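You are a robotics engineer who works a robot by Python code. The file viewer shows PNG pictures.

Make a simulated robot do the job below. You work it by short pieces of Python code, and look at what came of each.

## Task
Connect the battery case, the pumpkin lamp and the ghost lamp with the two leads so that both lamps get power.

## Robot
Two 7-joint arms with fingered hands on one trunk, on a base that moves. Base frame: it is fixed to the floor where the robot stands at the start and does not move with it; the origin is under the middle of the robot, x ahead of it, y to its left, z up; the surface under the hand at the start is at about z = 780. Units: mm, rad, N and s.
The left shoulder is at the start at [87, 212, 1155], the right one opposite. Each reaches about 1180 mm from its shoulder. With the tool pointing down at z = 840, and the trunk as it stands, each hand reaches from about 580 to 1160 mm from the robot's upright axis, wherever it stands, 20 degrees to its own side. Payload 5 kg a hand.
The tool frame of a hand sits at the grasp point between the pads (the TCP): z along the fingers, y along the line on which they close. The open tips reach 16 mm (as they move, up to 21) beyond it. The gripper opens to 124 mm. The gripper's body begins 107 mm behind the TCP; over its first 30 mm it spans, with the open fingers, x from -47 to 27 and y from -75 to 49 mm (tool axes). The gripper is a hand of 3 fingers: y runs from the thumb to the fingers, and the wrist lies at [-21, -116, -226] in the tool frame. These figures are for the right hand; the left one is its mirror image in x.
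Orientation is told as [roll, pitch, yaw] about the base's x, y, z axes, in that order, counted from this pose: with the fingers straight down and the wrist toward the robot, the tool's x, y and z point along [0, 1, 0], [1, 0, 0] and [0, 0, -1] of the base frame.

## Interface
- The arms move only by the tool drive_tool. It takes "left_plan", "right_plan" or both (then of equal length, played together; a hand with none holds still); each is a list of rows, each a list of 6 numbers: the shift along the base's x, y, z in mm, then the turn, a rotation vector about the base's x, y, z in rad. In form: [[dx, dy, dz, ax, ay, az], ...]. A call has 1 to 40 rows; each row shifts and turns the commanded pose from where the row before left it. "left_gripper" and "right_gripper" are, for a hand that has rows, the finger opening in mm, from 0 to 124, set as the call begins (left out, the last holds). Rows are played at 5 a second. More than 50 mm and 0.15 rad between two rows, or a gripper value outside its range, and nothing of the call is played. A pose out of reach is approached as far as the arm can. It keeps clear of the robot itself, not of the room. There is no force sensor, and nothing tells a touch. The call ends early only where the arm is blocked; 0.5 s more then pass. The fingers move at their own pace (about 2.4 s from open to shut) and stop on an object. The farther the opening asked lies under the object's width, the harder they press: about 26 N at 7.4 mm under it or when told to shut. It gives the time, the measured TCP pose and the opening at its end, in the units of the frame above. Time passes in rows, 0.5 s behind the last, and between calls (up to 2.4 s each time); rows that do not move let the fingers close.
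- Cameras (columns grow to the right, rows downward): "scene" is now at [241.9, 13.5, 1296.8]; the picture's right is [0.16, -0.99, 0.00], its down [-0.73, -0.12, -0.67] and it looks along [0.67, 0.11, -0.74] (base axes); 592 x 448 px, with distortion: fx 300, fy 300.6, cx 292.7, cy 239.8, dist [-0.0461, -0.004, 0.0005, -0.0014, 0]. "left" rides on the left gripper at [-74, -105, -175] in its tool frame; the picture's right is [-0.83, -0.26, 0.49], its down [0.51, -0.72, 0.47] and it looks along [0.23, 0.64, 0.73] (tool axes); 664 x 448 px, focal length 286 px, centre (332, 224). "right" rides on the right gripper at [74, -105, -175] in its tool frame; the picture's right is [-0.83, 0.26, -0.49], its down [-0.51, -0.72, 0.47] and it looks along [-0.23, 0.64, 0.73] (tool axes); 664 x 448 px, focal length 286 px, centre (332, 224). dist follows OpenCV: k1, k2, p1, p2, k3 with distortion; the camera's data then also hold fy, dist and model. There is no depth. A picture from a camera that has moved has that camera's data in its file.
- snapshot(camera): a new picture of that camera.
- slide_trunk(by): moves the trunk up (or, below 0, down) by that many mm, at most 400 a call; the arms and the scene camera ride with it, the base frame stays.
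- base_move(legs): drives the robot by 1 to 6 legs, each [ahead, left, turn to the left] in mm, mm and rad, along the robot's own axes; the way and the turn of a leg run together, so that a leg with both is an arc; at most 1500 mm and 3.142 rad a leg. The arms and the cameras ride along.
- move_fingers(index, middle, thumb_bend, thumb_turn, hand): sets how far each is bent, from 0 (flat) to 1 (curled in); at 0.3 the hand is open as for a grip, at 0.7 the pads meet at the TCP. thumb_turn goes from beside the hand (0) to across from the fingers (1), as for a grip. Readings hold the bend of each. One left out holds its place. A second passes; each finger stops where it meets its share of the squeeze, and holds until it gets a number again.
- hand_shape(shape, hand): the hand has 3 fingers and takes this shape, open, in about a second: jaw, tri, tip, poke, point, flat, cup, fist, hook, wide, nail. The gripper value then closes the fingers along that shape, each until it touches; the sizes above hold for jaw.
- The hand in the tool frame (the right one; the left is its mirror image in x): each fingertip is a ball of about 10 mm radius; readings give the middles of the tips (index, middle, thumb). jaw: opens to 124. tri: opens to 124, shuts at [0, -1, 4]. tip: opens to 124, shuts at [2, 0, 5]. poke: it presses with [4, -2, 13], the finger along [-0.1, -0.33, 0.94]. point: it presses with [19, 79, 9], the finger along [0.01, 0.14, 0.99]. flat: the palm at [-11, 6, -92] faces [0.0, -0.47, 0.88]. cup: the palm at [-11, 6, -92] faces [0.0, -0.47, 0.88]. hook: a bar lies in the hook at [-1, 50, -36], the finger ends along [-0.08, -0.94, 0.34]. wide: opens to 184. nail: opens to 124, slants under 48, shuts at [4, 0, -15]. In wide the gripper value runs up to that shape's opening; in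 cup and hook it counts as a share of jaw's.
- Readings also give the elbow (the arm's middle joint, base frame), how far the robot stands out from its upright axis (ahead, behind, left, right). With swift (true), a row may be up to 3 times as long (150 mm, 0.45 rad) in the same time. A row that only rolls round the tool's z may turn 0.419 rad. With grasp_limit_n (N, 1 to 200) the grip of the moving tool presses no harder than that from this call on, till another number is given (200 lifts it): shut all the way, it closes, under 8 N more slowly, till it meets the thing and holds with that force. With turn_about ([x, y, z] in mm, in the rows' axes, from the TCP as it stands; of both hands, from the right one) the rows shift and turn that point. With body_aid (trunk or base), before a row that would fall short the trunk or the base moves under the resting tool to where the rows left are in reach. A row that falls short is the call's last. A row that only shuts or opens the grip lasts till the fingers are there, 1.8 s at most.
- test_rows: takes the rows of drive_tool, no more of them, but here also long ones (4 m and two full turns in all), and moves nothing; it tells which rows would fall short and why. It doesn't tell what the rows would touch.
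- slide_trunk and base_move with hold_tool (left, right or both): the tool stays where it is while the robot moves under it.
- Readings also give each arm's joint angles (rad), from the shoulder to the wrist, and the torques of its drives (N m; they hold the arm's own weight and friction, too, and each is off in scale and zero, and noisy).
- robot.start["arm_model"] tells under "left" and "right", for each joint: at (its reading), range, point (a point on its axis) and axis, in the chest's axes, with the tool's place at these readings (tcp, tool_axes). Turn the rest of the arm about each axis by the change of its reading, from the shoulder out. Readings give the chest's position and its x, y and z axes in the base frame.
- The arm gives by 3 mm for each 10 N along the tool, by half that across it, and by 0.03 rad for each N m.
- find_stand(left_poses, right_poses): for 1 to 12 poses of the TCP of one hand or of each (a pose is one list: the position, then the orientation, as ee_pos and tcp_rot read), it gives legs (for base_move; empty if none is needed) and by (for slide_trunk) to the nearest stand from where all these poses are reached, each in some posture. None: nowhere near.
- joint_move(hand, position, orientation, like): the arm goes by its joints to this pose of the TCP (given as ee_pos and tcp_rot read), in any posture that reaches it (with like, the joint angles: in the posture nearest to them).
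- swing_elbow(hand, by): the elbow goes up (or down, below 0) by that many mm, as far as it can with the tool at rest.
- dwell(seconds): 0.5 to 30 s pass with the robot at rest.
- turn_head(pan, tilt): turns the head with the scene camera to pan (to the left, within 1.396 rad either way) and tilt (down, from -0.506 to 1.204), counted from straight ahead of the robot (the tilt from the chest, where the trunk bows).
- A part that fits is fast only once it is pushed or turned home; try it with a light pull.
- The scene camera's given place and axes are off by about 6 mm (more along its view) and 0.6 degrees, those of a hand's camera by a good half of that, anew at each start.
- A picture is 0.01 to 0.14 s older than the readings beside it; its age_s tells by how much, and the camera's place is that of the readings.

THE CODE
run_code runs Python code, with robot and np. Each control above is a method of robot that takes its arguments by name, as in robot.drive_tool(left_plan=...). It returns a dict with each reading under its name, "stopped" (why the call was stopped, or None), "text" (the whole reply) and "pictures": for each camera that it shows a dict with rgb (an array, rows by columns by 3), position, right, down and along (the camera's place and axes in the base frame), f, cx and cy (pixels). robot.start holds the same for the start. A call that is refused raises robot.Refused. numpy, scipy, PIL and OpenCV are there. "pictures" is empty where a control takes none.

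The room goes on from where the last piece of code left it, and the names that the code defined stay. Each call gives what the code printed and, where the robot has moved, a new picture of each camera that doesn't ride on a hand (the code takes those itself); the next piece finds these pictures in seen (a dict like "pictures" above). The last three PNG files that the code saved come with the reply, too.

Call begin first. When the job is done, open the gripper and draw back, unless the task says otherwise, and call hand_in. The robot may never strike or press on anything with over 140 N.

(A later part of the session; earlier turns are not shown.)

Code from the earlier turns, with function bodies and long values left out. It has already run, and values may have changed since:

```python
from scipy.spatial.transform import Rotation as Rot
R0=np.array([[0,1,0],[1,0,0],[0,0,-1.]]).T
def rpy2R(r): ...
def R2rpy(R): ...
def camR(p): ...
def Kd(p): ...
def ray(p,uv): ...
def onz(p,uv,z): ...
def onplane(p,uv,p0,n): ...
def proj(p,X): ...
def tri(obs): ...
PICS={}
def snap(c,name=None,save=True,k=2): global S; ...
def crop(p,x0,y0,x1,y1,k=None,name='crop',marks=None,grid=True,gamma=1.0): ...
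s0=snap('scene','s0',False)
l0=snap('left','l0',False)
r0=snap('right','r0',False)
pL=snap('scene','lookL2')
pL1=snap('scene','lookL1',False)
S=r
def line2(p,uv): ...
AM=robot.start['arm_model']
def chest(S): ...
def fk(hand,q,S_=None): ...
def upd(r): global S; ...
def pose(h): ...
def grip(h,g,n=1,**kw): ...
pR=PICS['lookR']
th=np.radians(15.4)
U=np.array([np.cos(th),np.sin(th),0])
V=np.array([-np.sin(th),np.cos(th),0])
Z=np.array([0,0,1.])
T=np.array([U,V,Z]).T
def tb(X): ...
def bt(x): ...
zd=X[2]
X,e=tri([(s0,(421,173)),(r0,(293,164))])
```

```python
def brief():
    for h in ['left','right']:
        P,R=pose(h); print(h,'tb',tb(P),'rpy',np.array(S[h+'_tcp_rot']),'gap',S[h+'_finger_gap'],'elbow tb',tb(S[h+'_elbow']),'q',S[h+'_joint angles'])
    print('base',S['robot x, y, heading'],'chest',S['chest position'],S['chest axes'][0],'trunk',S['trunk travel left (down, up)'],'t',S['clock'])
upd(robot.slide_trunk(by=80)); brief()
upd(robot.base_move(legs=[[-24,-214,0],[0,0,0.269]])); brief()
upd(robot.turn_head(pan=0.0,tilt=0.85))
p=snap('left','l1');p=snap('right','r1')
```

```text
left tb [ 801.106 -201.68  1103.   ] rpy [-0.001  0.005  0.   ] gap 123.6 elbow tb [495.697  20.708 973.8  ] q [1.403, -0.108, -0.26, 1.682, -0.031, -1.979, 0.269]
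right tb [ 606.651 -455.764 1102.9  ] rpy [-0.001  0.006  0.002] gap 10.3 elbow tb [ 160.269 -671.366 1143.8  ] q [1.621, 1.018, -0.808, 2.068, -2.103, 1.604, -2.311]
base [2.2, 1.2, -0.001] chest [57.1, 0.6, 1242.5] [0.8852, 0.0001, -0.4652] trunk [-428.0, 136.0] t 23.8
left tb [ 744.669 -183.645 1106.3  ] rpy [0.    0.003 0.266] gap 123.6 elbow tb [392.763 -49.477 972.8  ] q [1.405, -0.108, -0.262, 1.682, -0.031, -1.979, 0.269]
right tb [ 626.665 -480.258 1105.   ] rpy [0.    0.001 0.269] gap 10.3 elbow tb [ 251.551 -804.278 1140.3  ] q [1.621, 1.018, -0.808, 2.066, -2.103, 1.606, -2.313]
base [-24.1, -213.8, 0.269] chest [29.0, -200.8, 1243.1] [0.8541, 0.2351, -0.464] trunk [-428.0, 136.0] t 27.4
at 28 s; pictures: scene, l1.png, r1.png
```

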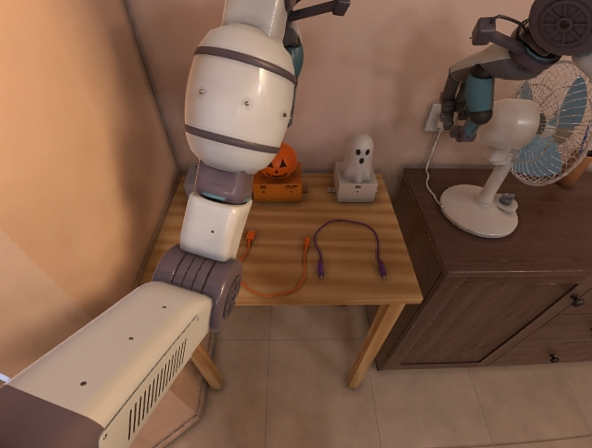

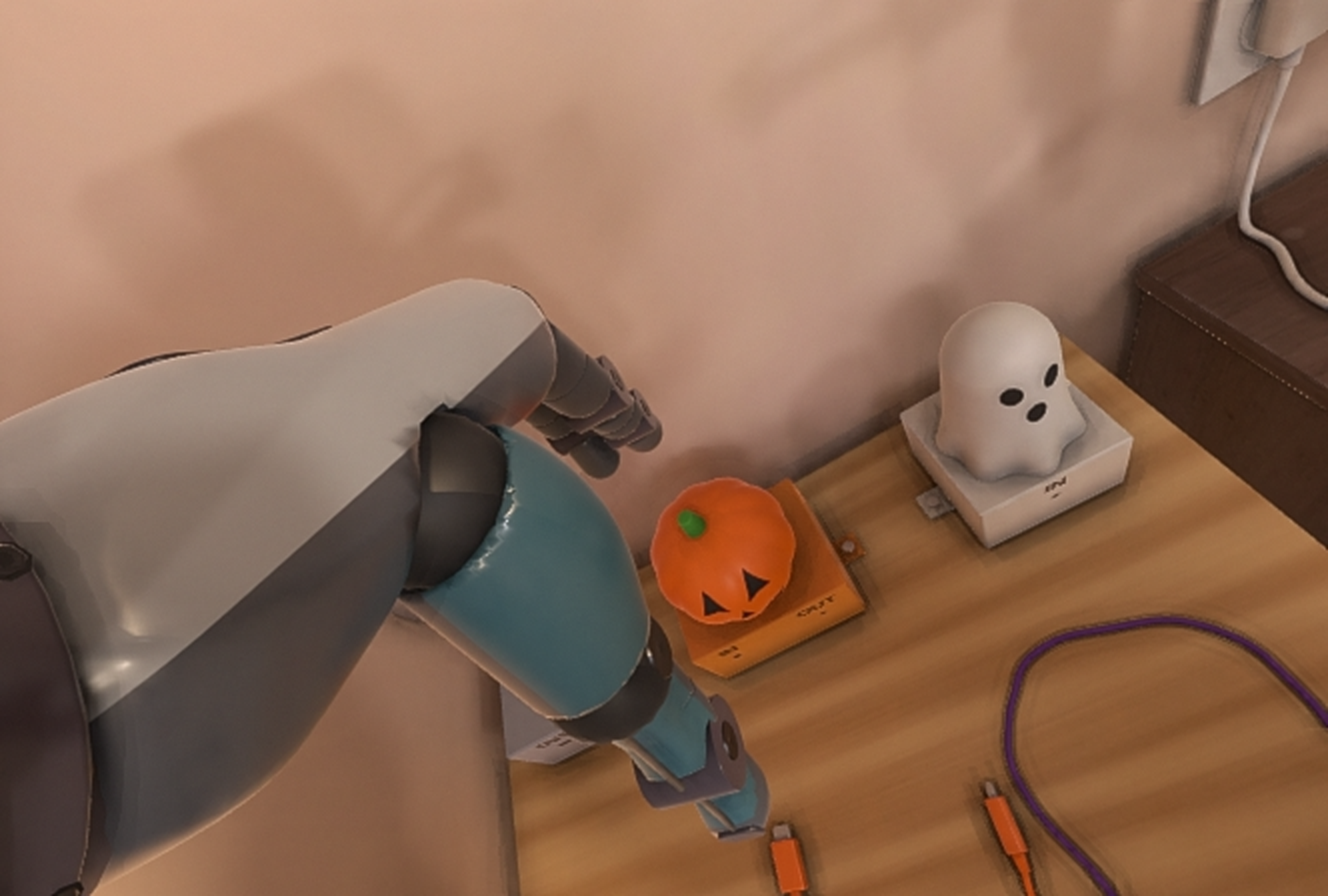

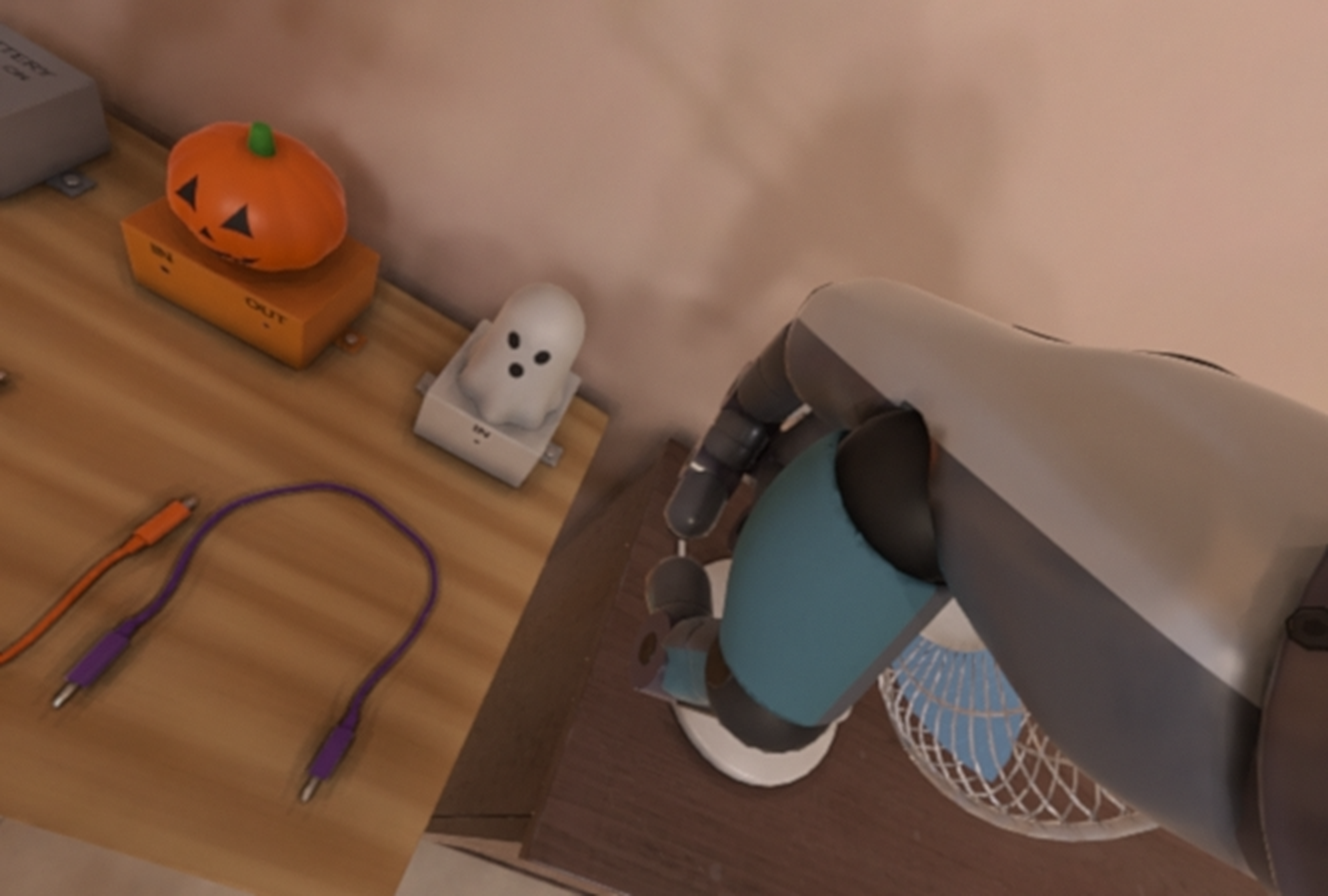

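```python
from scipy.optimize import least_squares
ZT=785.
def mir(h): return np.array([1,1,1.]) if h=='right' else np.array([-1,1,1.])
def Rt(yaw=0,pitch=0,roll=0):
    # tool orientation in degrees in table axes: spin 'yaw' about vertical first, then lean fingers forward (+u) by pitch, then roll about u
    return T@Rot.from_euler('x',np.radians(roll)).as_matrix()@Rot.from_euler('y',-np.radians(pitch)).as_matrix()@Rot.from_euler('z',np.radians(yaw)).as_matrix()@R0
def sdbox(p,lo,hi):
    lo=np.array(lo);hi=np.array(hi);d=np.maximum(lo-p,p-hi)
    return np.linalg.norm(np.maximum(d,0),axis=-1)+np.minimum(d.max(axis=-1),0)
BOX={'table':([475,-497,740],[930,165,ZT]),'dresser':([535,-1800,0],[960,-555,802]),'back':([935,-3000,0],[2000,3000,3000]),
     'bat':([808,15,ZT],[912,105,865]),'pump':([798,-222,ZT],[890,-70,850]),'pump2':([795,-200,850],[900,-95,950]),
     'ghost':([800,-428,ZT],[895,-335,850]),'ghost2':([808,-420,850],[890,-340,975]),'fan':([600,-930,800],[880,-660,1170]),'plug':([890,-650,940],[940,-570,1030])}
def envd(p):
    p=np.atleast_2d(p); out={k:sdbox(p,*b) for k,b in BOX.items()}
    n2=np.array([-0.793,-0.61]); d1=172-p[:,1]; d2=(p[:,:2]-np.array([393,174]))@n2
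    out['lwall']=np.maximum(d1,d2)
    return out
HS=[((-8,0,-118),48),((-10,-40,-140),48),((-18,-80,-180),48),((74,-105,-175),28),((40,-95,-175),25),((0,35,-95),35),((-3,40,-50),25),((0,-45,-75),27),((0,-35,-40),18)]
def spheres(h,q,S_=None):
    P,R,pts,ax=fk(h,q,S_)
    L=[(P+R@(np.array(c)*mir(h)),r) for c,r in HS]
    sh,el,wr=pts[1],pts[3],pts[5]
    L+=[(sh+(el-sh)*t,58) for t in np.linspace(.3,1,6)]
    L+=[(el+(wr-el)*t,r) for t,r in [(.15,50),(.3,50),(.45,68),(.6,72),(.75,65),(.88,50),(1,58)]]
    return np.array([l[0] for l in L]),np.array([l[1] for l in L])
def clear(h,q,S_=None):
    c,r=spheres(h,q,S_); d=envd(tb(c))
    b=min(((v-r).min(),k,int((v-r).argmin())) for k,v in d.items())
    return round(float(b[0])),b[1],b[2]
def armarm(ql,qr):
    a,ra=spheres('left',ql);b,rb=spheres('right',qr)
    D=np.linalg.norm(a[:,None]-b[None],axis=2)-ra[:,None]-rb[None]
    return round(D.min()),np.unravel_index(D.argmin(),D.shape)
def ik(h,P,R,q0,S_=None,it=80):
    rg=np.array(AM[h]['range']);q=np.clip(np.array(q0,float),rg[:,0]+.02,rg[:,1]-.02)
    for i in range(it):
        p,r,pts,ax=fk(h,q,S_)
        e=np.r_[(P-p)/300,Rot.from_matrix(R@r.T).as_rotvec()]
        if np.linalg.norm(e)<2e-3: return q,True
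        J=np.vstack([np.cross(ax,p-pts).T/300,ax.T])
        act=np.ones(7)
        for _ in range(3):
            Ja=J*act;dq=Ja.T@np.linalg.solve(Ja@Ja.T+1e-3*np.eye(6),e)
            bad=((q<=rg[:,0]+.021)&(dq<0))|((q>=rg[:,1]-.021)&(dq>0))
            if not bad.any():break
            act[bad]=0
        dq*=min(1,.35/max(1e-9,np.abs(dq).max()));q=np.clip(q+dq,rg[:,0]+.02,rg[:,1]-.02)
    return q,False
def margin(h,q):
    rg=np.array(AM[h]['range']);return np.minimum(q-rg[:,0],rg[:,1]-q).min()
def postures(h,P,R,n=40,show=8,S_=None,seed=0):
    rg=np.array(AM[h]['range']);rs=np.random.RandomState(seed);out=[]
    for i in range(n):
        q,ok=ik(h,P,R,rs.uniform(rg[:,0],rg[:,1]) if i else S[h+'_joint angles'],S_,40)
        if ok: out.append((q,margin(h,q),clear(h,q,S_),tb(fk(h,q,S_)[2][3])))
    out.sort(key=lambda o:-(min(o[1],.5)*100+min(o[2][0],60)))
    for o in out[:show]: print('  ',np.round(o[0],2),'m%.2f'%o[1],o[2],'elb',np.round(o[3]))
    return out
def rows_to(h,P,R,step=30,astep=.1,n=None,P0=None,R0_=None):
    if P0 is None: P0,R0_=CMD[h]
    d=np.array(P)-P0;w=Rot.from_matrix(R@R0_.T).as_rotvec()
    if n is None: n=int(max(1,np.ceil(np.linalg.norm(d)/step),np.ceil(np.linalg.norm(w)/astep)))
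    return [list(np.r_[d/n,w/n])]*n
CMD={h:pose(h) for h in ['left','right']}
def sync(h=None):
    for k in ([h] if h else ['left','right']): CMD[k]=pose(k)
def preview(h,P,R,n=10):
    P0,Ra=pose(h);w=Rot.from_matrix(R@Ra.T).as_rotvec();q=np.array(S[h+'_joint angles']);o='left' if h=='right' else 'right'
    for t in np.linspace(0,1,n+1)[1:]:
        q,ok=ik(h,P0+(P-P0)*t,Rot.from_rotvec(w*t).as_matrix()@Ra,q)
        qs={h:q,o:np.array(S[o+'_joint angles'])}
        print(' %.1f'%t,ok,np.round(q,2),'m%.2f'%margin(h,q),clear(h,q),'aa',armarm(qs['left'],qs['right'])[0])
def status():
    for h in ['left','right']:
        P,R=pose(h);q=np.array(S[h+'_joint angles']); print(h,tb(P).round(1),'gap',S[h+'_finger_gap'],'elb',tb(S[h+'_elbow']).round(),'q',q.round(2),'m%.2f'%margin(h,q),clear(h,q))
    print('aa',armarm(S['left_joint angles'],S['right_joint angles'])[0],'t',S['clock'])
def go(h,P,R=None,step=30,astep=.1,chunk=40,minclear=None,g=None,**kw):
    if R is None: R=CMD[h][1]
    rows=rows_to(h,P,R,step,astep)
    for i in range(0,len(rows),chunk):
        rr=rows[i:i+chunk]
        a={h+'_plan':rr}
        if g is not None and i==0: a[h+'_gripper']=g
        r=upd(robot.drive_tool(**a,**kw))
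        s=np.sum(rr,axis=0);CMD[h]=(CMD[h][0]+s[:3],Rot.from_rotvec(s[3:]).as_matrix()@CMD[h][1])
        Pm,Rm=pose(h);e=Pm-CMD[h][0];ea=Rot.from_matrix(Rm@CMD[h][1].T).as_rotvec()
        if r['stopped'] or np.linalg.norm(e)>8 or np.linalg.norm(ea)>.05:
            print('off target',tb(e),tb(ea),r['text'][:300]);sync(h);return False
        if minclear is not None:
            c=clear(h,S[h+'_joint angles'])
            if c[0]<minclear: print('low clearance',c);return False
    return True
status()
for nm,h,x,R in [('L bat y90 p0','left',[780,60,830],Rt(90,0)),('L bat y90 p25','left',[780,60,830],Rt(90,25)),('L pumpIN y90 p25','left',[775,-100,830],Rt(90,25)),
   ('R ghost y-90 p25','right',[775,-380,830],Rt(-90,25)),('R purple y90','right',[590,-420,790],Rt(90,0)),('L purple y-90','left',[590,-270,790],Rt(-90,0)),('L orange y90','left',[650,-100,790],Rt(90,0))]:
    print(nm);postures(h,bt(x),R,show=5)
```

```text
left [ 745.7 -182.7 1104.3] gap 123.6 elb [393. -49. 973.] q [ 1.4  -0.11 -0.26  1.68 -0.03 -1.98  0.27] m0.03 (119, 'back', 5)
right [ 626.  -476.4 1103.5] gap 10.3 elb [ 250. -804. 1142.] q [ 1.62  1.02 -0.81  2.07 -2.1   1.6  -2.31] m0.40 (134, 'fan', 0)
aa 134 t 28.5
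L bat y90 p0
   [ 1.23 -0.19  0.13  1.25 -0.92 -1.86  1.27] m0.15 (10, 'bat', 6) elb [340. -74. 912.]
   [ 1.23 -0.15  0.07  1.25 -0.86 -1.89  1.29] m0.12 (9, 'bat', 6) elb [341. -58. 909.]
   [ 1.25 -0.29  0.28  1.25  2.07  1.77 -1.93] m0.11 (9, 'bat', 6) elb [ 339. -113.  924.]
   [ 1.26 -0.32  0.33  1.25  2.01  1.74 -1.95] m0.08 (9, 'bat', 6) elb [ 340. -127.  931.]
   [ 1.23 -0.09 -0.02  1.25  2.38  1.94 -1.8 ] m0.07 (9, 'bat', 6) elb [342. -33. 906.]
L bat y90 p25
   [ 1.01 -0.13 -0.01  1.56 -0.77 -1.64  1.53] m0.27 (27, 'bat', 8) elb [263. -48. 840.]
   [ 1.01 -0.18  0.05  1.56  2.32  1.6  -1.65] m0.22 (27, 'bat', 8) elb [262. -70. 843.]
   [ 1.04  0.1  -0.26  1.56  2.63  1.79 -1.41] m0.22 (27, 'bat', 8) elb [275.  53. 846.]
   [ 1.01 -0.22  0.09  1.56 -0.87 -1.57  1.47] m0.19 (27, 'bat', 8) elb [261. -86. 847.]
   [ 1.02 -0.28  0.16  1.56 -0.93 -1.51  1.42] m0.12 (27, 'bat', 8) elb [ 261. -112.  854.]
L pumpIN y90 p25
   [ 1.05 -0.18 -0.28  1.46 -0.77 -1.8   1.77] m0.21 (19, 'pump2', 8) elb [274. -82. 855.]
   [ 1.06 -0.13 -0.34  1.46 -0.7  -1.83  1.81] m0.17 (19, 'pump2', 8) elb [281. -62. 856.]
   [ 1.03 -0.25 -0.2   1.46 -0.86 -1.74  1.72] m0.16 (19, 'pump2', 8) elb [ 264. -111.  856.]
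   [ 1.02 -0.27 -0.17  1.46 -0.89 -1.72  1.7 ] m0.13 (19, 'pump2', 8) elb [ 261. -123.  858.]
   [ 1.1  -0.04 -0.45  1.46  2.58  1.9  -1.24] m0.11 (19, 'pump2', 8) elb [297. -22. 862.]
R ghost y-90 p25
   [ 2.05  0.47 -2.01  1.53 -2.19  1.59 -0.22] m0.42 (27, 'ghost', 8) elb [ 436. -597. 1214.]
   [ 1.01 -0.18 -0.11  1.53 -0.81 -1.7   1.62] m0.22 (27, 'ghost', 8) elb [ 261. -322.  844.]
   [ 1.01 -0.2  -0.09  1.53 -0.84 -1.68  1.61] m0.20 (27, 'ghost', 8) elb [ 259. -312.  845.]
   [ 1.69  0.52 -1.48  1.53  0.59 -1.83  2.68] m0.18 (27, 'ghost', 8) elb [ 400. -618. 1083.]
   [ 1.66  0.52 -1.43  1.53  0.54 -1.85  2.65] m0.16 (27, 'ghost', 8) elb [ 395. -617. 1069.]
R purple y90
   [ 1.46  0.97 -1.22  1.69 -1.36  1.09  2.08] m0.83 (27, 'table', 8) elb [ 250. -785. 1075.]
   [ 1.02  0.7  -0.49  1.69  1.42 -1.52 -1.04] m0.49 (27, 'table', 8) elb [ 213. -706.  924.]
   [ 2.15  0.91 -2.18  1.69 -0.83  0.7   1.83] m0.38 (26, 'fan', 19) elb [ 311. -770. 1242.]
   [ 0.94  0.55 -0.3   1.69  1.28 -1.68 -1.08] m0.32 (27, 'table', 8) elb [ 207. -653.  878.]
   [ 0.93  0.52 -0.26  1.69  1.25 -1.72 -1.09] m0.29 (27, 'table', 8) elb [ 207. -642.  870.]
L purple y-90
   [ 1.09  0.24 -0.65  1.66  1.05 -1.53 -0.76] m0.47 (27, 'table', 8) elb [286. 106. 864.]
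   [ 1.02  0.13 -0.51  1.66  0.93 -1.65 -0.83] m0.36 (27, 'table', 8) elb [265.  59. 839.]
   [ 0.98  0.06 -0.42  1.66  0.85 -1.72 -0.89] m0.29 (27, 'table', 8) elb [252.  26. 829.]
   [ 0.92 -0.12 -0.24  1.66  0.65 -1.85 -1.04] m0.16 (27, 'table', 8) elb [228. -51. 819.]
   [ 0.89 -0.37  0.02  1.66  0.32 -1.98 -1.3 ] m0.02 (27, 'table', 8) elb [ 205. -161.  839.]
L orange y90
   [ 0.94 -0.38 -0.08  1.55  2.09  1.98 -1.79] m0.02 (27, 'table', 8) elb [ 221. -167.  850.]
   [ 0.94 -0.38 -0.08  1.55  2.09  1.98 -1.79] m0.02 (27, 'table', 8) elb [ 221. -167.  850.]
   [ 0.94 -0.38 -0.08  1.55 -1.05 -1.98  1.35] m0.02 (27, 'table', 8) elb [ 221. -167.  850.]
   [ 0.94 -0.38 -0.08  1.55 -1.05 -1.99  1.35] m0.02 (27, 'table', 8) elb [ 221. -167.  850.]
   [ 0.94 -0.38 -0.08  1.55 -1.05 -1.98  1.35] m0.02 (27, 'table', 8) elb [ 220. -168.  850.]
at 28 s; pictures: none, as the robot has not moved
```

```python
upd(robot.hand_shape(shape='nail',hand='left')); grip('left',20,2)
Pn,Rn=bt([700,-80,930]),Rt(0,40)
preview('left',Pn,Rn)
print(robot.test_rows(left_plan=rows_to('left',Pn,Rn))['text'])
```

```text
0.1 True [ 1.34 -0.08 -0.28  1.76 -0.04 -1.92  0.27] m0.09 (131, 'back', 5) aa 132
 0.2 True [ 1.27 -0.06 -0.28  1.83 -0.05 -1.85  0.27] m0.16 (122, 'table', 14) aa 138
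 0.3 True [ 1.2  -0.03 -0.29  1.9  -0.07 -1.77  0.27] m0.23 (121, 'table', 14) aa 150
 0.4 True [ 1.13  0.   -0.3   1.95 -0.08 -1.69  0.28] m0.32 (112, 'lwall', 14) aa 166
 0.5 True [ 1.06  0.03 -0.3   2.   -0.09 -1.59  0.29] m0.42 (113, 'pump2', 6) aa 186
 0.6 True [ 0.99  0.06 -0.3   2.04 -0.11 -1.49  0.3 ] m0.46 (102, 'pump2', 6) aa 210
 0.7 True [ 0.91  0.09 -0.3   2.07 -0.13 -1.37  0.31] m0.44 (93, 'pump2', 6) aa 235
 0.8 True [ 0.84  0.12 -0.3   2.09 -0.15 -1.25  0.33] m0.42 (86, 'pump2', 6) aa 263
 0.9 True [ 0.77  0.14 -0.29  2.1  -0.18 -1.12  0.36] m0.41 (82, 'pump2', 6) aa 292
 1.0 True [ 0.7   0.16 -0.28  2.1  -0.22 -0.99  0.39] m0.41 (83, 'pump2', 6) aa 319
every row is in reach
left fingertips at the last pose, as now bent (base frame): [[703.0, 105.0, 955.0], [654.0, 110.0, 971.0], [671.0, 98.0, 930.0]]
at 33 s; pictures: scene
```

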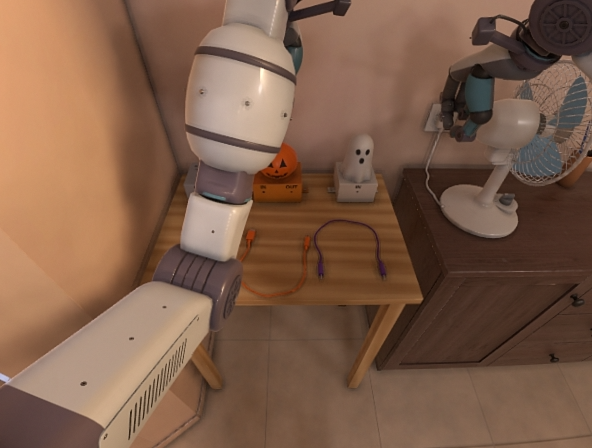

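```python
sync()
ok=go('left',Pn,Rn,step=25,astep=.07,chunk=4,minclear=40); status()
p=snap('left','l2')
```

```text
low clearance (39, 'lwall', 14)
left [ 730.9 -145.6 1041.5] gap 19.4 elb [339.  84. 906.] q [ 1.23  0.18 -0.46  1.93  0.1  -1.71  0.49] m0.30 (39, 'lwall', 14)
right [ 626.  -476.3 1103.5] gap 10.3 elb [ 252. -806. 1141.] q [ 1.62  1.02 -0.81  2.07 -2.1   1.6  -2.31] m0.40 (134, 'fan', 0)
aa 162 t 34.6
at 35 s; pictures: scene, l2.png
```

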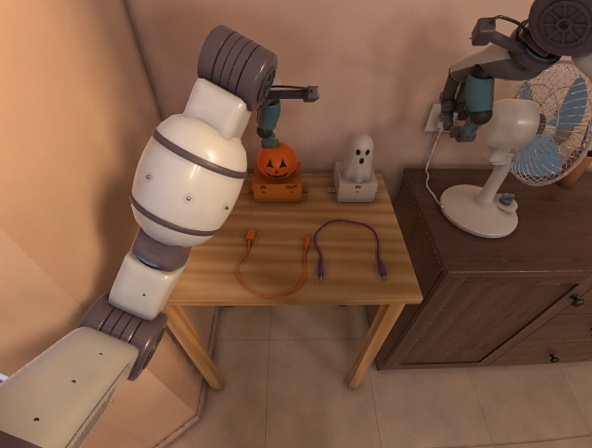

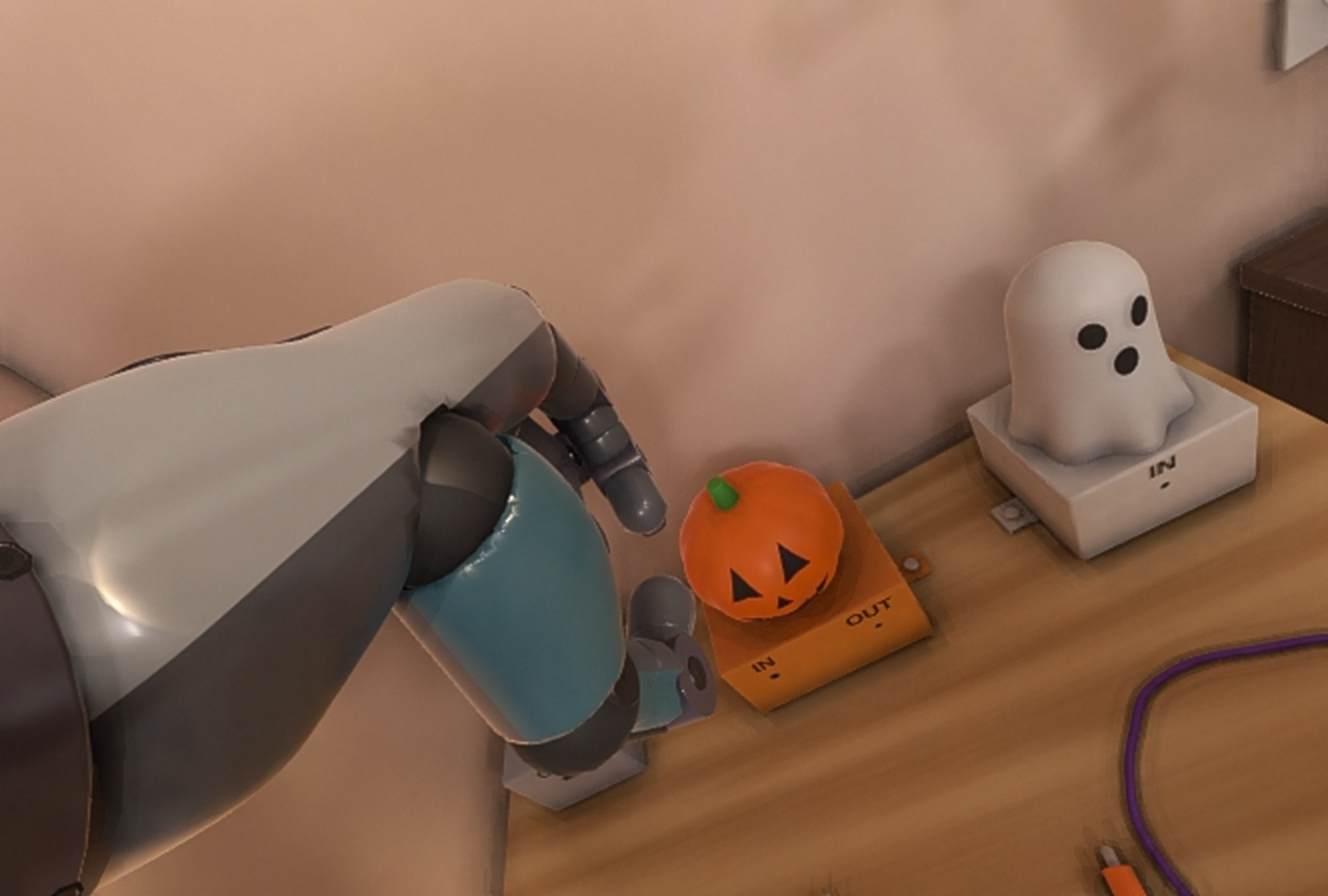

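```python
upd(robot.turn_head(pan=-0.45,tilt=0.5)); pF=snap('scene','fanview')
upd(robot.turn_head(pan=0.0,tilt=0.85))
def boxpts(b):
    lo,hi=b; return np.array([[x,y,z] for x in (lo[0],hi[0]) for y in (lo[1],hi[1]) for z in (lo[2],hi[2])],float)
crop(pF,150,60,500,400,name='crop',marks=proj(pF,bt(boxpts(BOX['fan']))))
crop(pR,150,80,330,280,name='crop2',marks=proj(pR,bt(boxpts(BOX['fan']))))
```

```text
at 37 s; pictures: scene, fanview.png, crop.png, crop2.png
```

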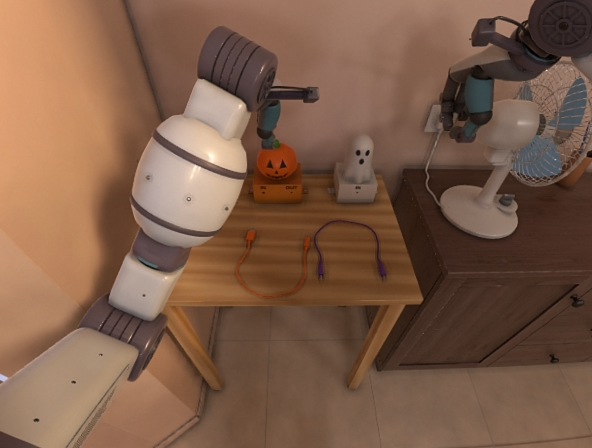

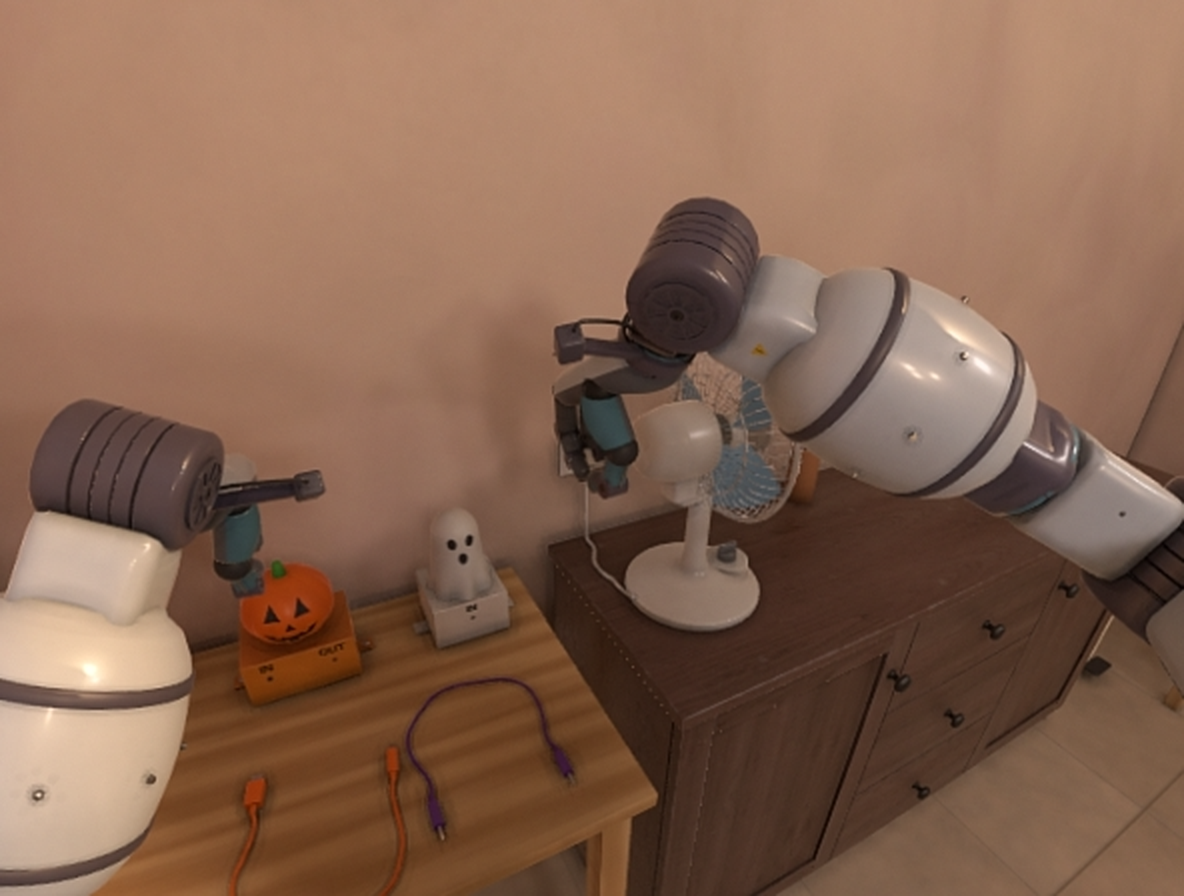

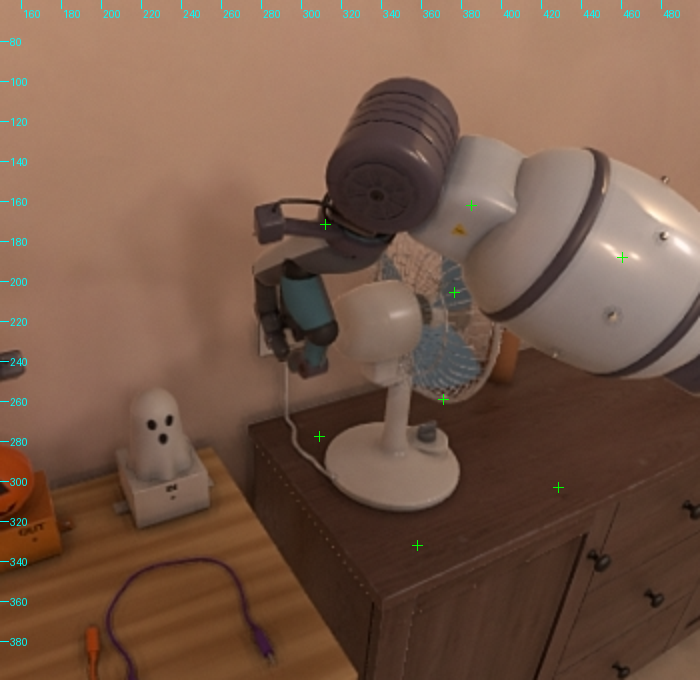

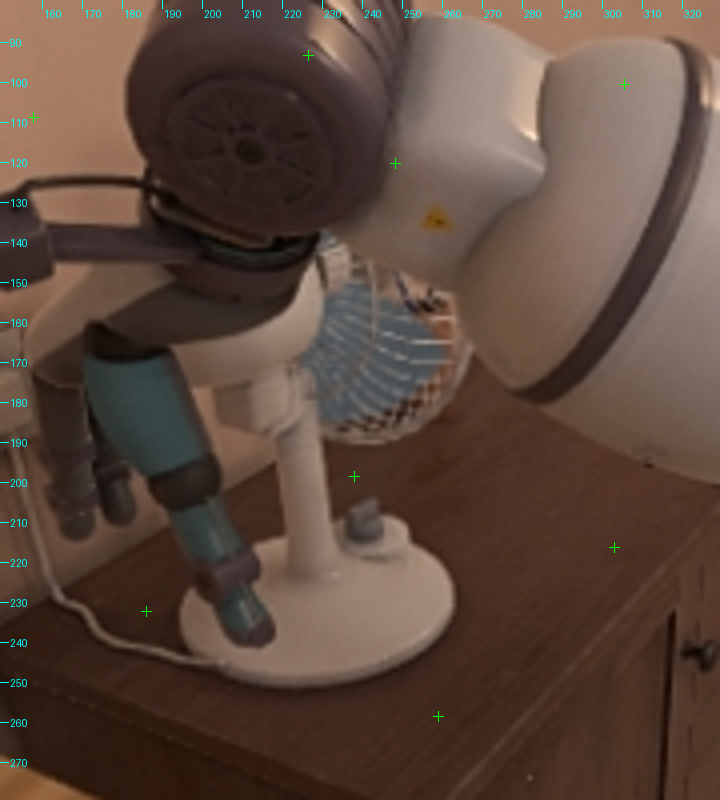

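```python
BOX['fan']=([620,-930,890],[915,-775,1200]);BOX['fanm']=([705,-790,800],[835,-630,1115]);BOX['fanb']=([660,-845,800],[875,-635,850])
def Sat(u,v,hd,dz=0):
    bx,by,bh=S['robot x, y, heading'];c,C=chest(S)
    Rr=Rot.from_euler('z',th+np.radians(hd)-bh).as_matrix()
    return {'chest position':Rr@(c-np.array([bx,by,0]))+bt([u,v,dz]),'chest axes':(Rr@C).T}
print(tb([*S['robot x, y, heading'][:2],0]))
ql=np.array(S['left_joint angles']);qr=np.array(S['right_joint angles'])
for st in [(-80,-200,0),(-80,-200,15),(-80,-290,15),(-80,-380,15),(-120,-400,15),(-120,-420,20)]:
    S_=Sat(*st);print(st,clear('left',ql,S_),clear('right',qr,S_),tb(fk('right',qr,S_)[0]).round(),tb(fk('left',ql,S_)[0]).round())
for st in [(-80,-200,0),(-80,-290,8),(-80,-380,15),(-80,-400,18)]:
    S_=Sat(*st);print(st,clear('left',ql,S_),clear('right',qr,S_))
```

```text
[ -79.957 -199.531    0.   ]
(-80, -200, 0) (40, 'lwall', 14) (134, 'fanm', 6) [ 626. -478. 1104.] [ 730. -145. 1040.]
(-80, -200, 15) (-15, 'lwall', 17) (177, 'fan', 14) [ 674. -286. 1104.] [ 688.   63. 1040.]
(-80, -290, 15) (74, 'lwall', 16) (143, 'fan', 17) [ 674. -376. 1104.] [ 688.  -27. 1040.]
(-80, -380, 15) (145, 'pump2', 6) (92, 'fan', 17) [ 674. -466. 1104.] [ 688. -117. 1040.]
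(-120, -400, 15) (167, 'pump2', 6) (121, 'fan', 18) [ 634. -486. 1104.] [ 648. -137. 1040.]
(-120, -420, 20) (167, 'lwall', 17) (107, 'fan', 17) [ 639. -439. 1104.] [ 622.  -91. 1040.]
(-80, -200, 0) (40, 'lwall', 14) (134, 'fanm', 6)
(-80, -290, 8) (95, 'lwall', 14) (142, 'fan', 17)
(-80, -380, 15) (145, 'pump2', 6) (92, 'fan', 17)
(-80, -400, 18) (153, 'pump2', 6) (81, 'fan', 17)
at 37 s; pictures: none, as the robot has not moved
```

```python
print(clear('right',qr,Sat(-90,-280,0)),clear('left',ql,Sat(-90,-280,15)))
a=np.radians(15)
upd(robot.base_move(legs=[[-10,-80,0],[0,0,a],[-110*np.sin(a),-110*np.cos(a),0]])); sync(); status()
print(tb([*S['robot x, y, heading'][:2],0]),S['robot x, y, heading'])
upd(robot.turn_head(pan=0.0,tilt=0.75))
p=snap('left','l3');p=snap('right','r3')
```

```text
(68, 'fanm', 6) (65, 'lwall', 17)
left [ 678.  -124.7 1041.7] gap 19.4 elb [242.  -8. 906.] q [ 1.23  0.18 -0.46  1.93  0.1  -1.71  0.49] m0.30 (151, 'pump2', 6)
right [ 664.7 -473.3 1105.3] gap 10.3 elb [ 390. -888. 1142.] q [ 1.62  1.02 -0.81  2.07 -2.1   1.6  -2.31] m0.40 (96, 'fan', 17)
aa 162 t 41.1
[ -91.036 -390.755    0.   ] [16.0, -400.9, 0.528]
at 42 s; pictures: scene, l3.png, r3.png
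```

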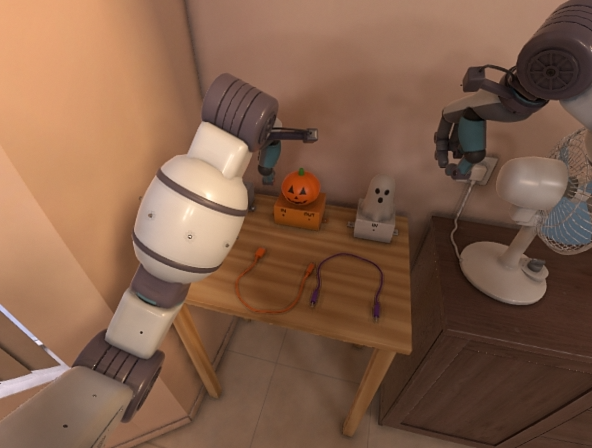

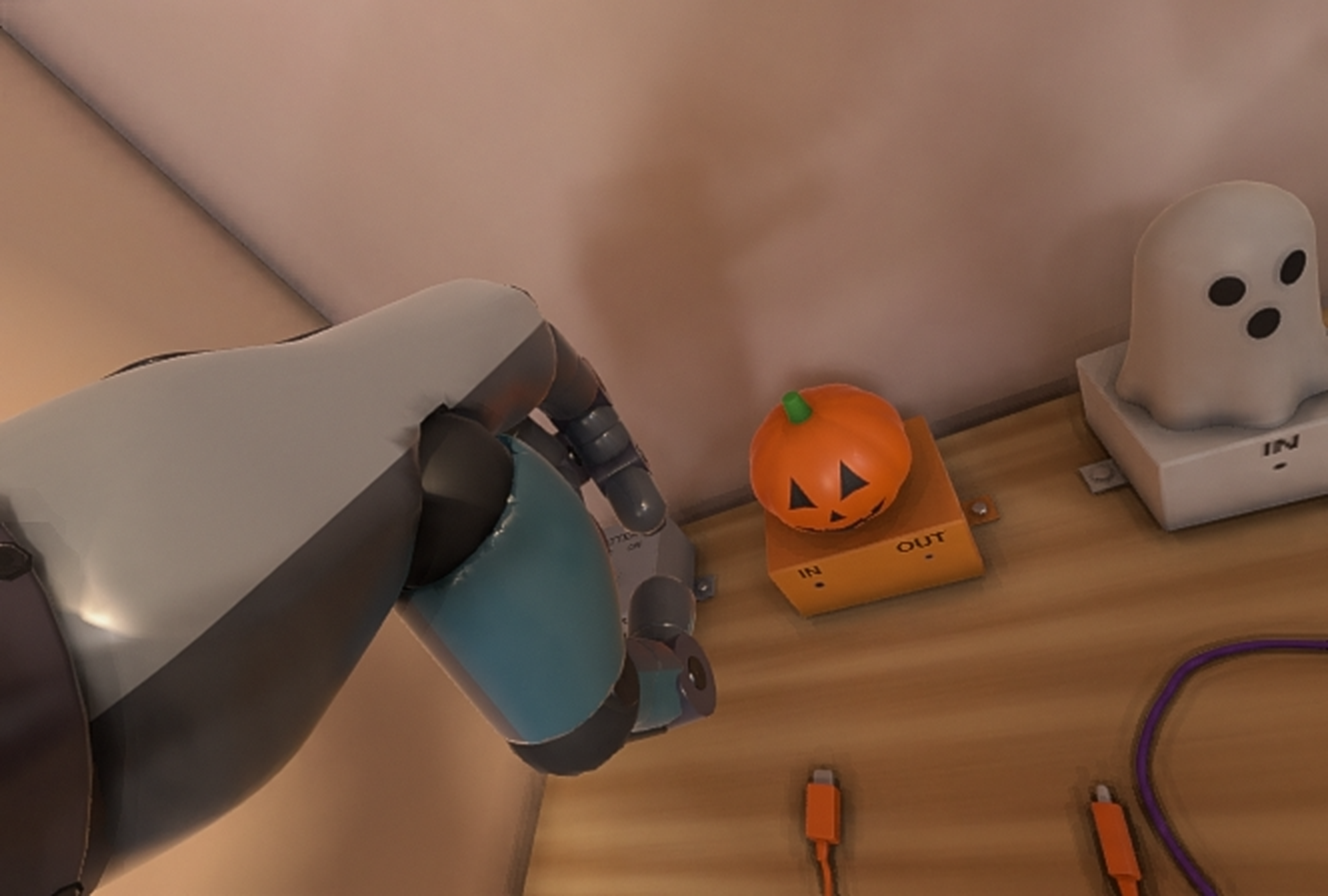

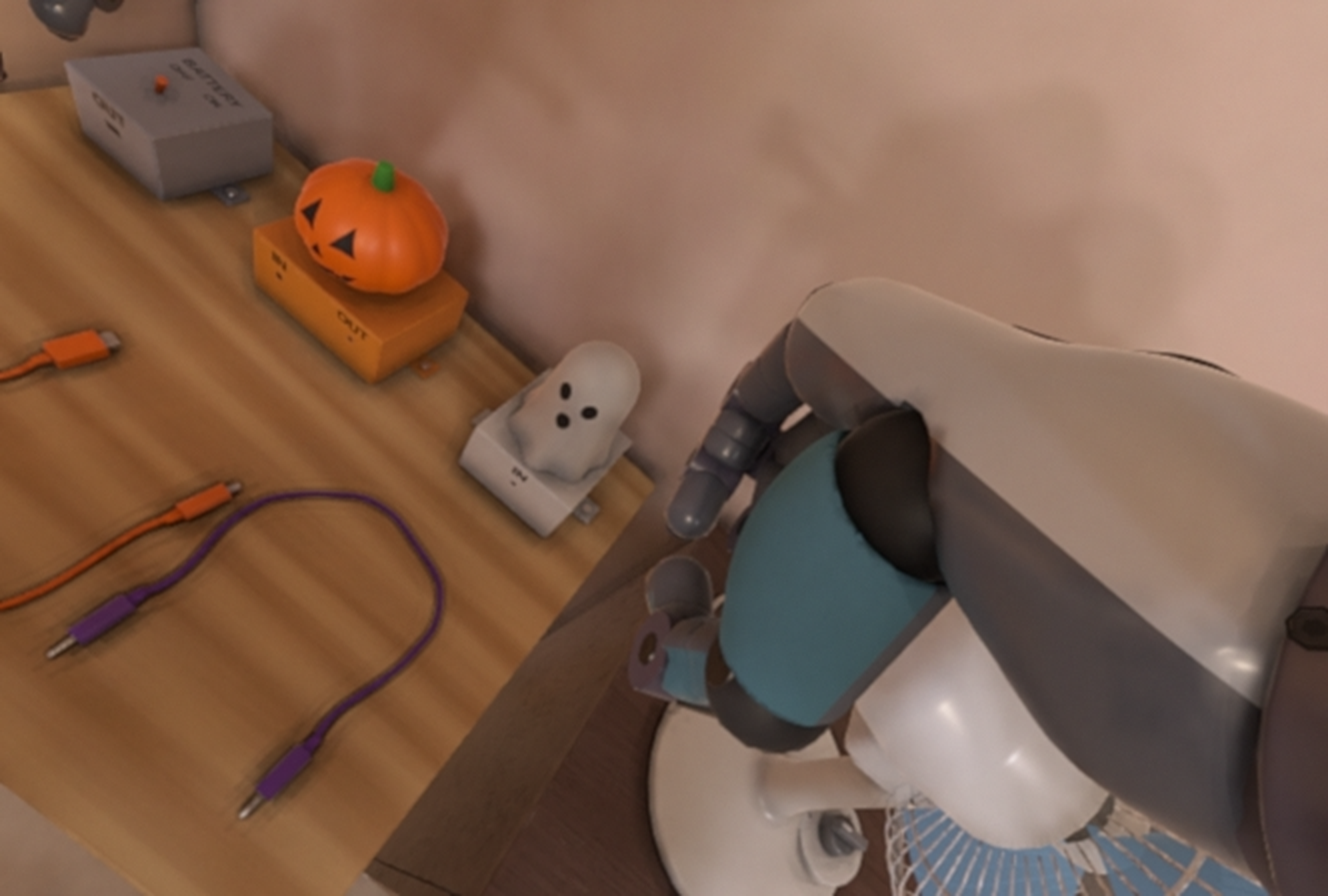

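```python
ok=go('left',bt([700,-50,900]),Rt(0,35),step=25,astep=.07,chunk=3,minclear=40); status()
p=snap('left','l4')
crop(p,350,150,664,448,name='crop')
```

```text
left [699.6 -49.9 900.3] gap 19.4 elb [ 81.  68. 844.] q [ 0.9   0.43 -0.41  1.87  0.23 -0.84  0.36] m0.64 (79, 'pump2', 6)
right [ 665.3 -473.  1106.2] gap 10.3 elb [ 391. -887. 1137.] q [ 1.62  1.02 -0.81  2.07 -2.1   1.61 -2.31] m0.40 (98, 'fan', 17)
aa 364 t 45.1
at 45 s; pictures: scene, l4.png, crop.png
```

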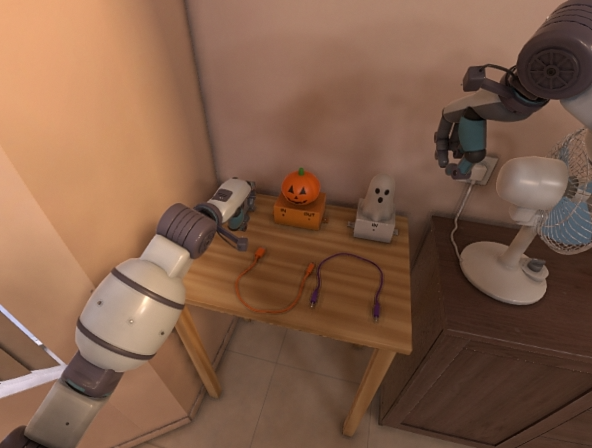

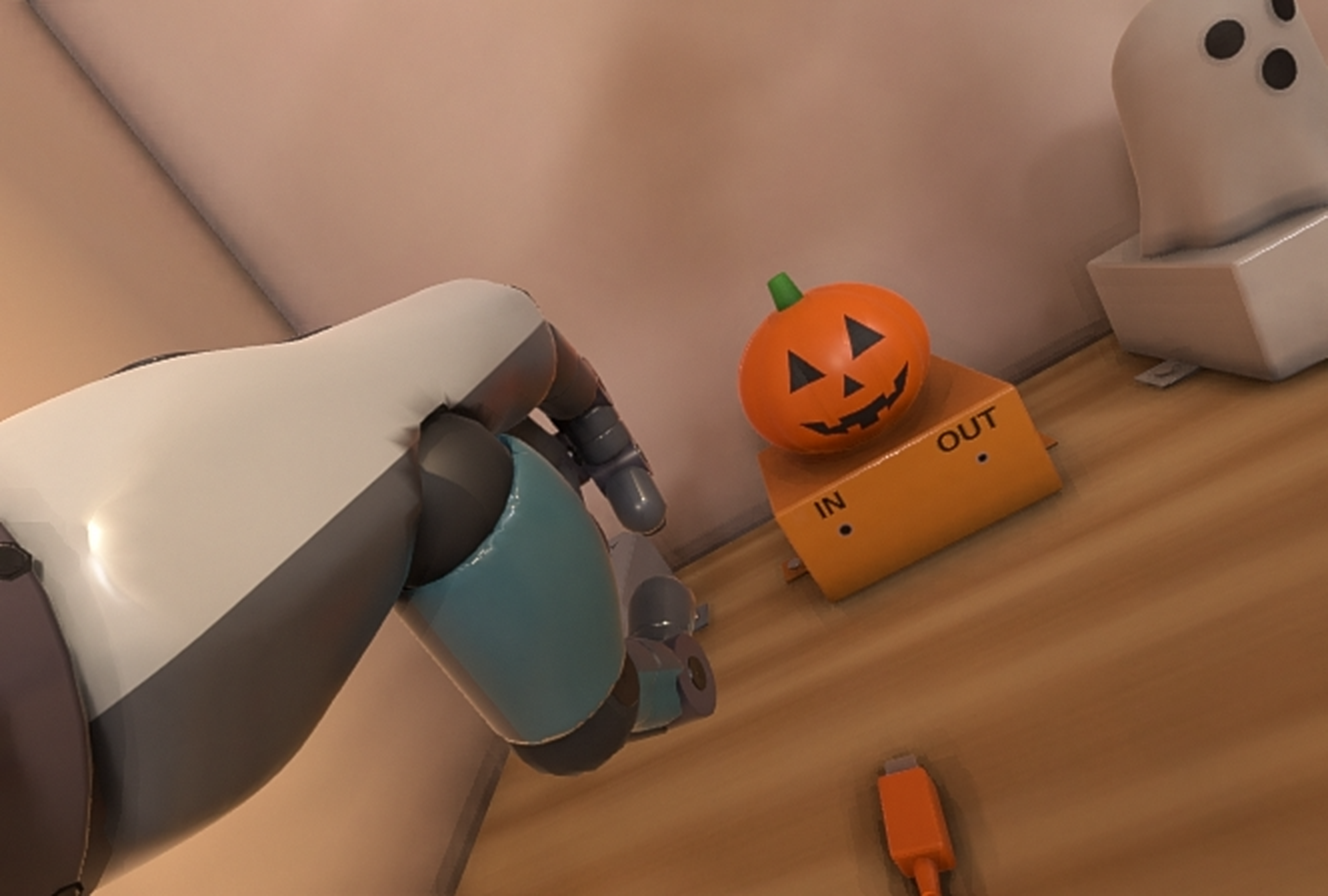

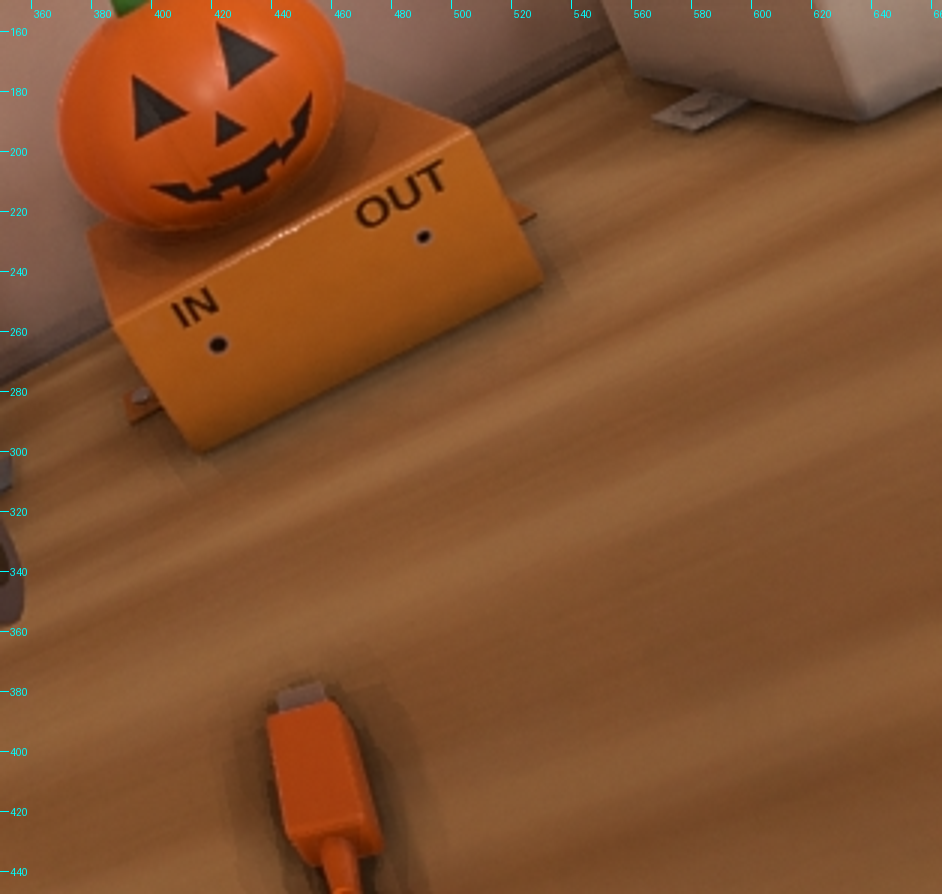

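```python
def look(h,x,R,name,save=True,**kw):
    ok=go(h,bt(x),R,step=25,astep=.08,chunk=4,minclear=kw.get('mc',25))
    upd(robot.dwell(seconds=0.6))
    p=snap(h,name,save); print(name,ok,tb(pose(h)[0]).round(1),clear(h,S[h+'_joint angles']),armarm(S['left_joint angles'],S['right_joint angles'])[0],'m%.2f'%margin(h,np.array(S[h+'_joint angles'])))
    assert ok
    return p
look('left',[730,-180,860],Rt(-10,40),'l5')
look('left',[740,-240,850],Rt(-35,25),'l6')
look('left',[620,-170,850],Rt(-10,-5),'l7')
```

```text
l5 True [ 730.4 -180.2  860.4] (41, 'pump2', 6) 283 m0.68
l6 True [ 740.2 -240.1  849.8] (51, 'pump2', 6) 230 m0.78
l7 True [ 620.2 -170.9  849.8] (88, 'table', 6) 255 m0.51
at 54 s; pictures: scene, l5.png, l6.png, l7.png
```

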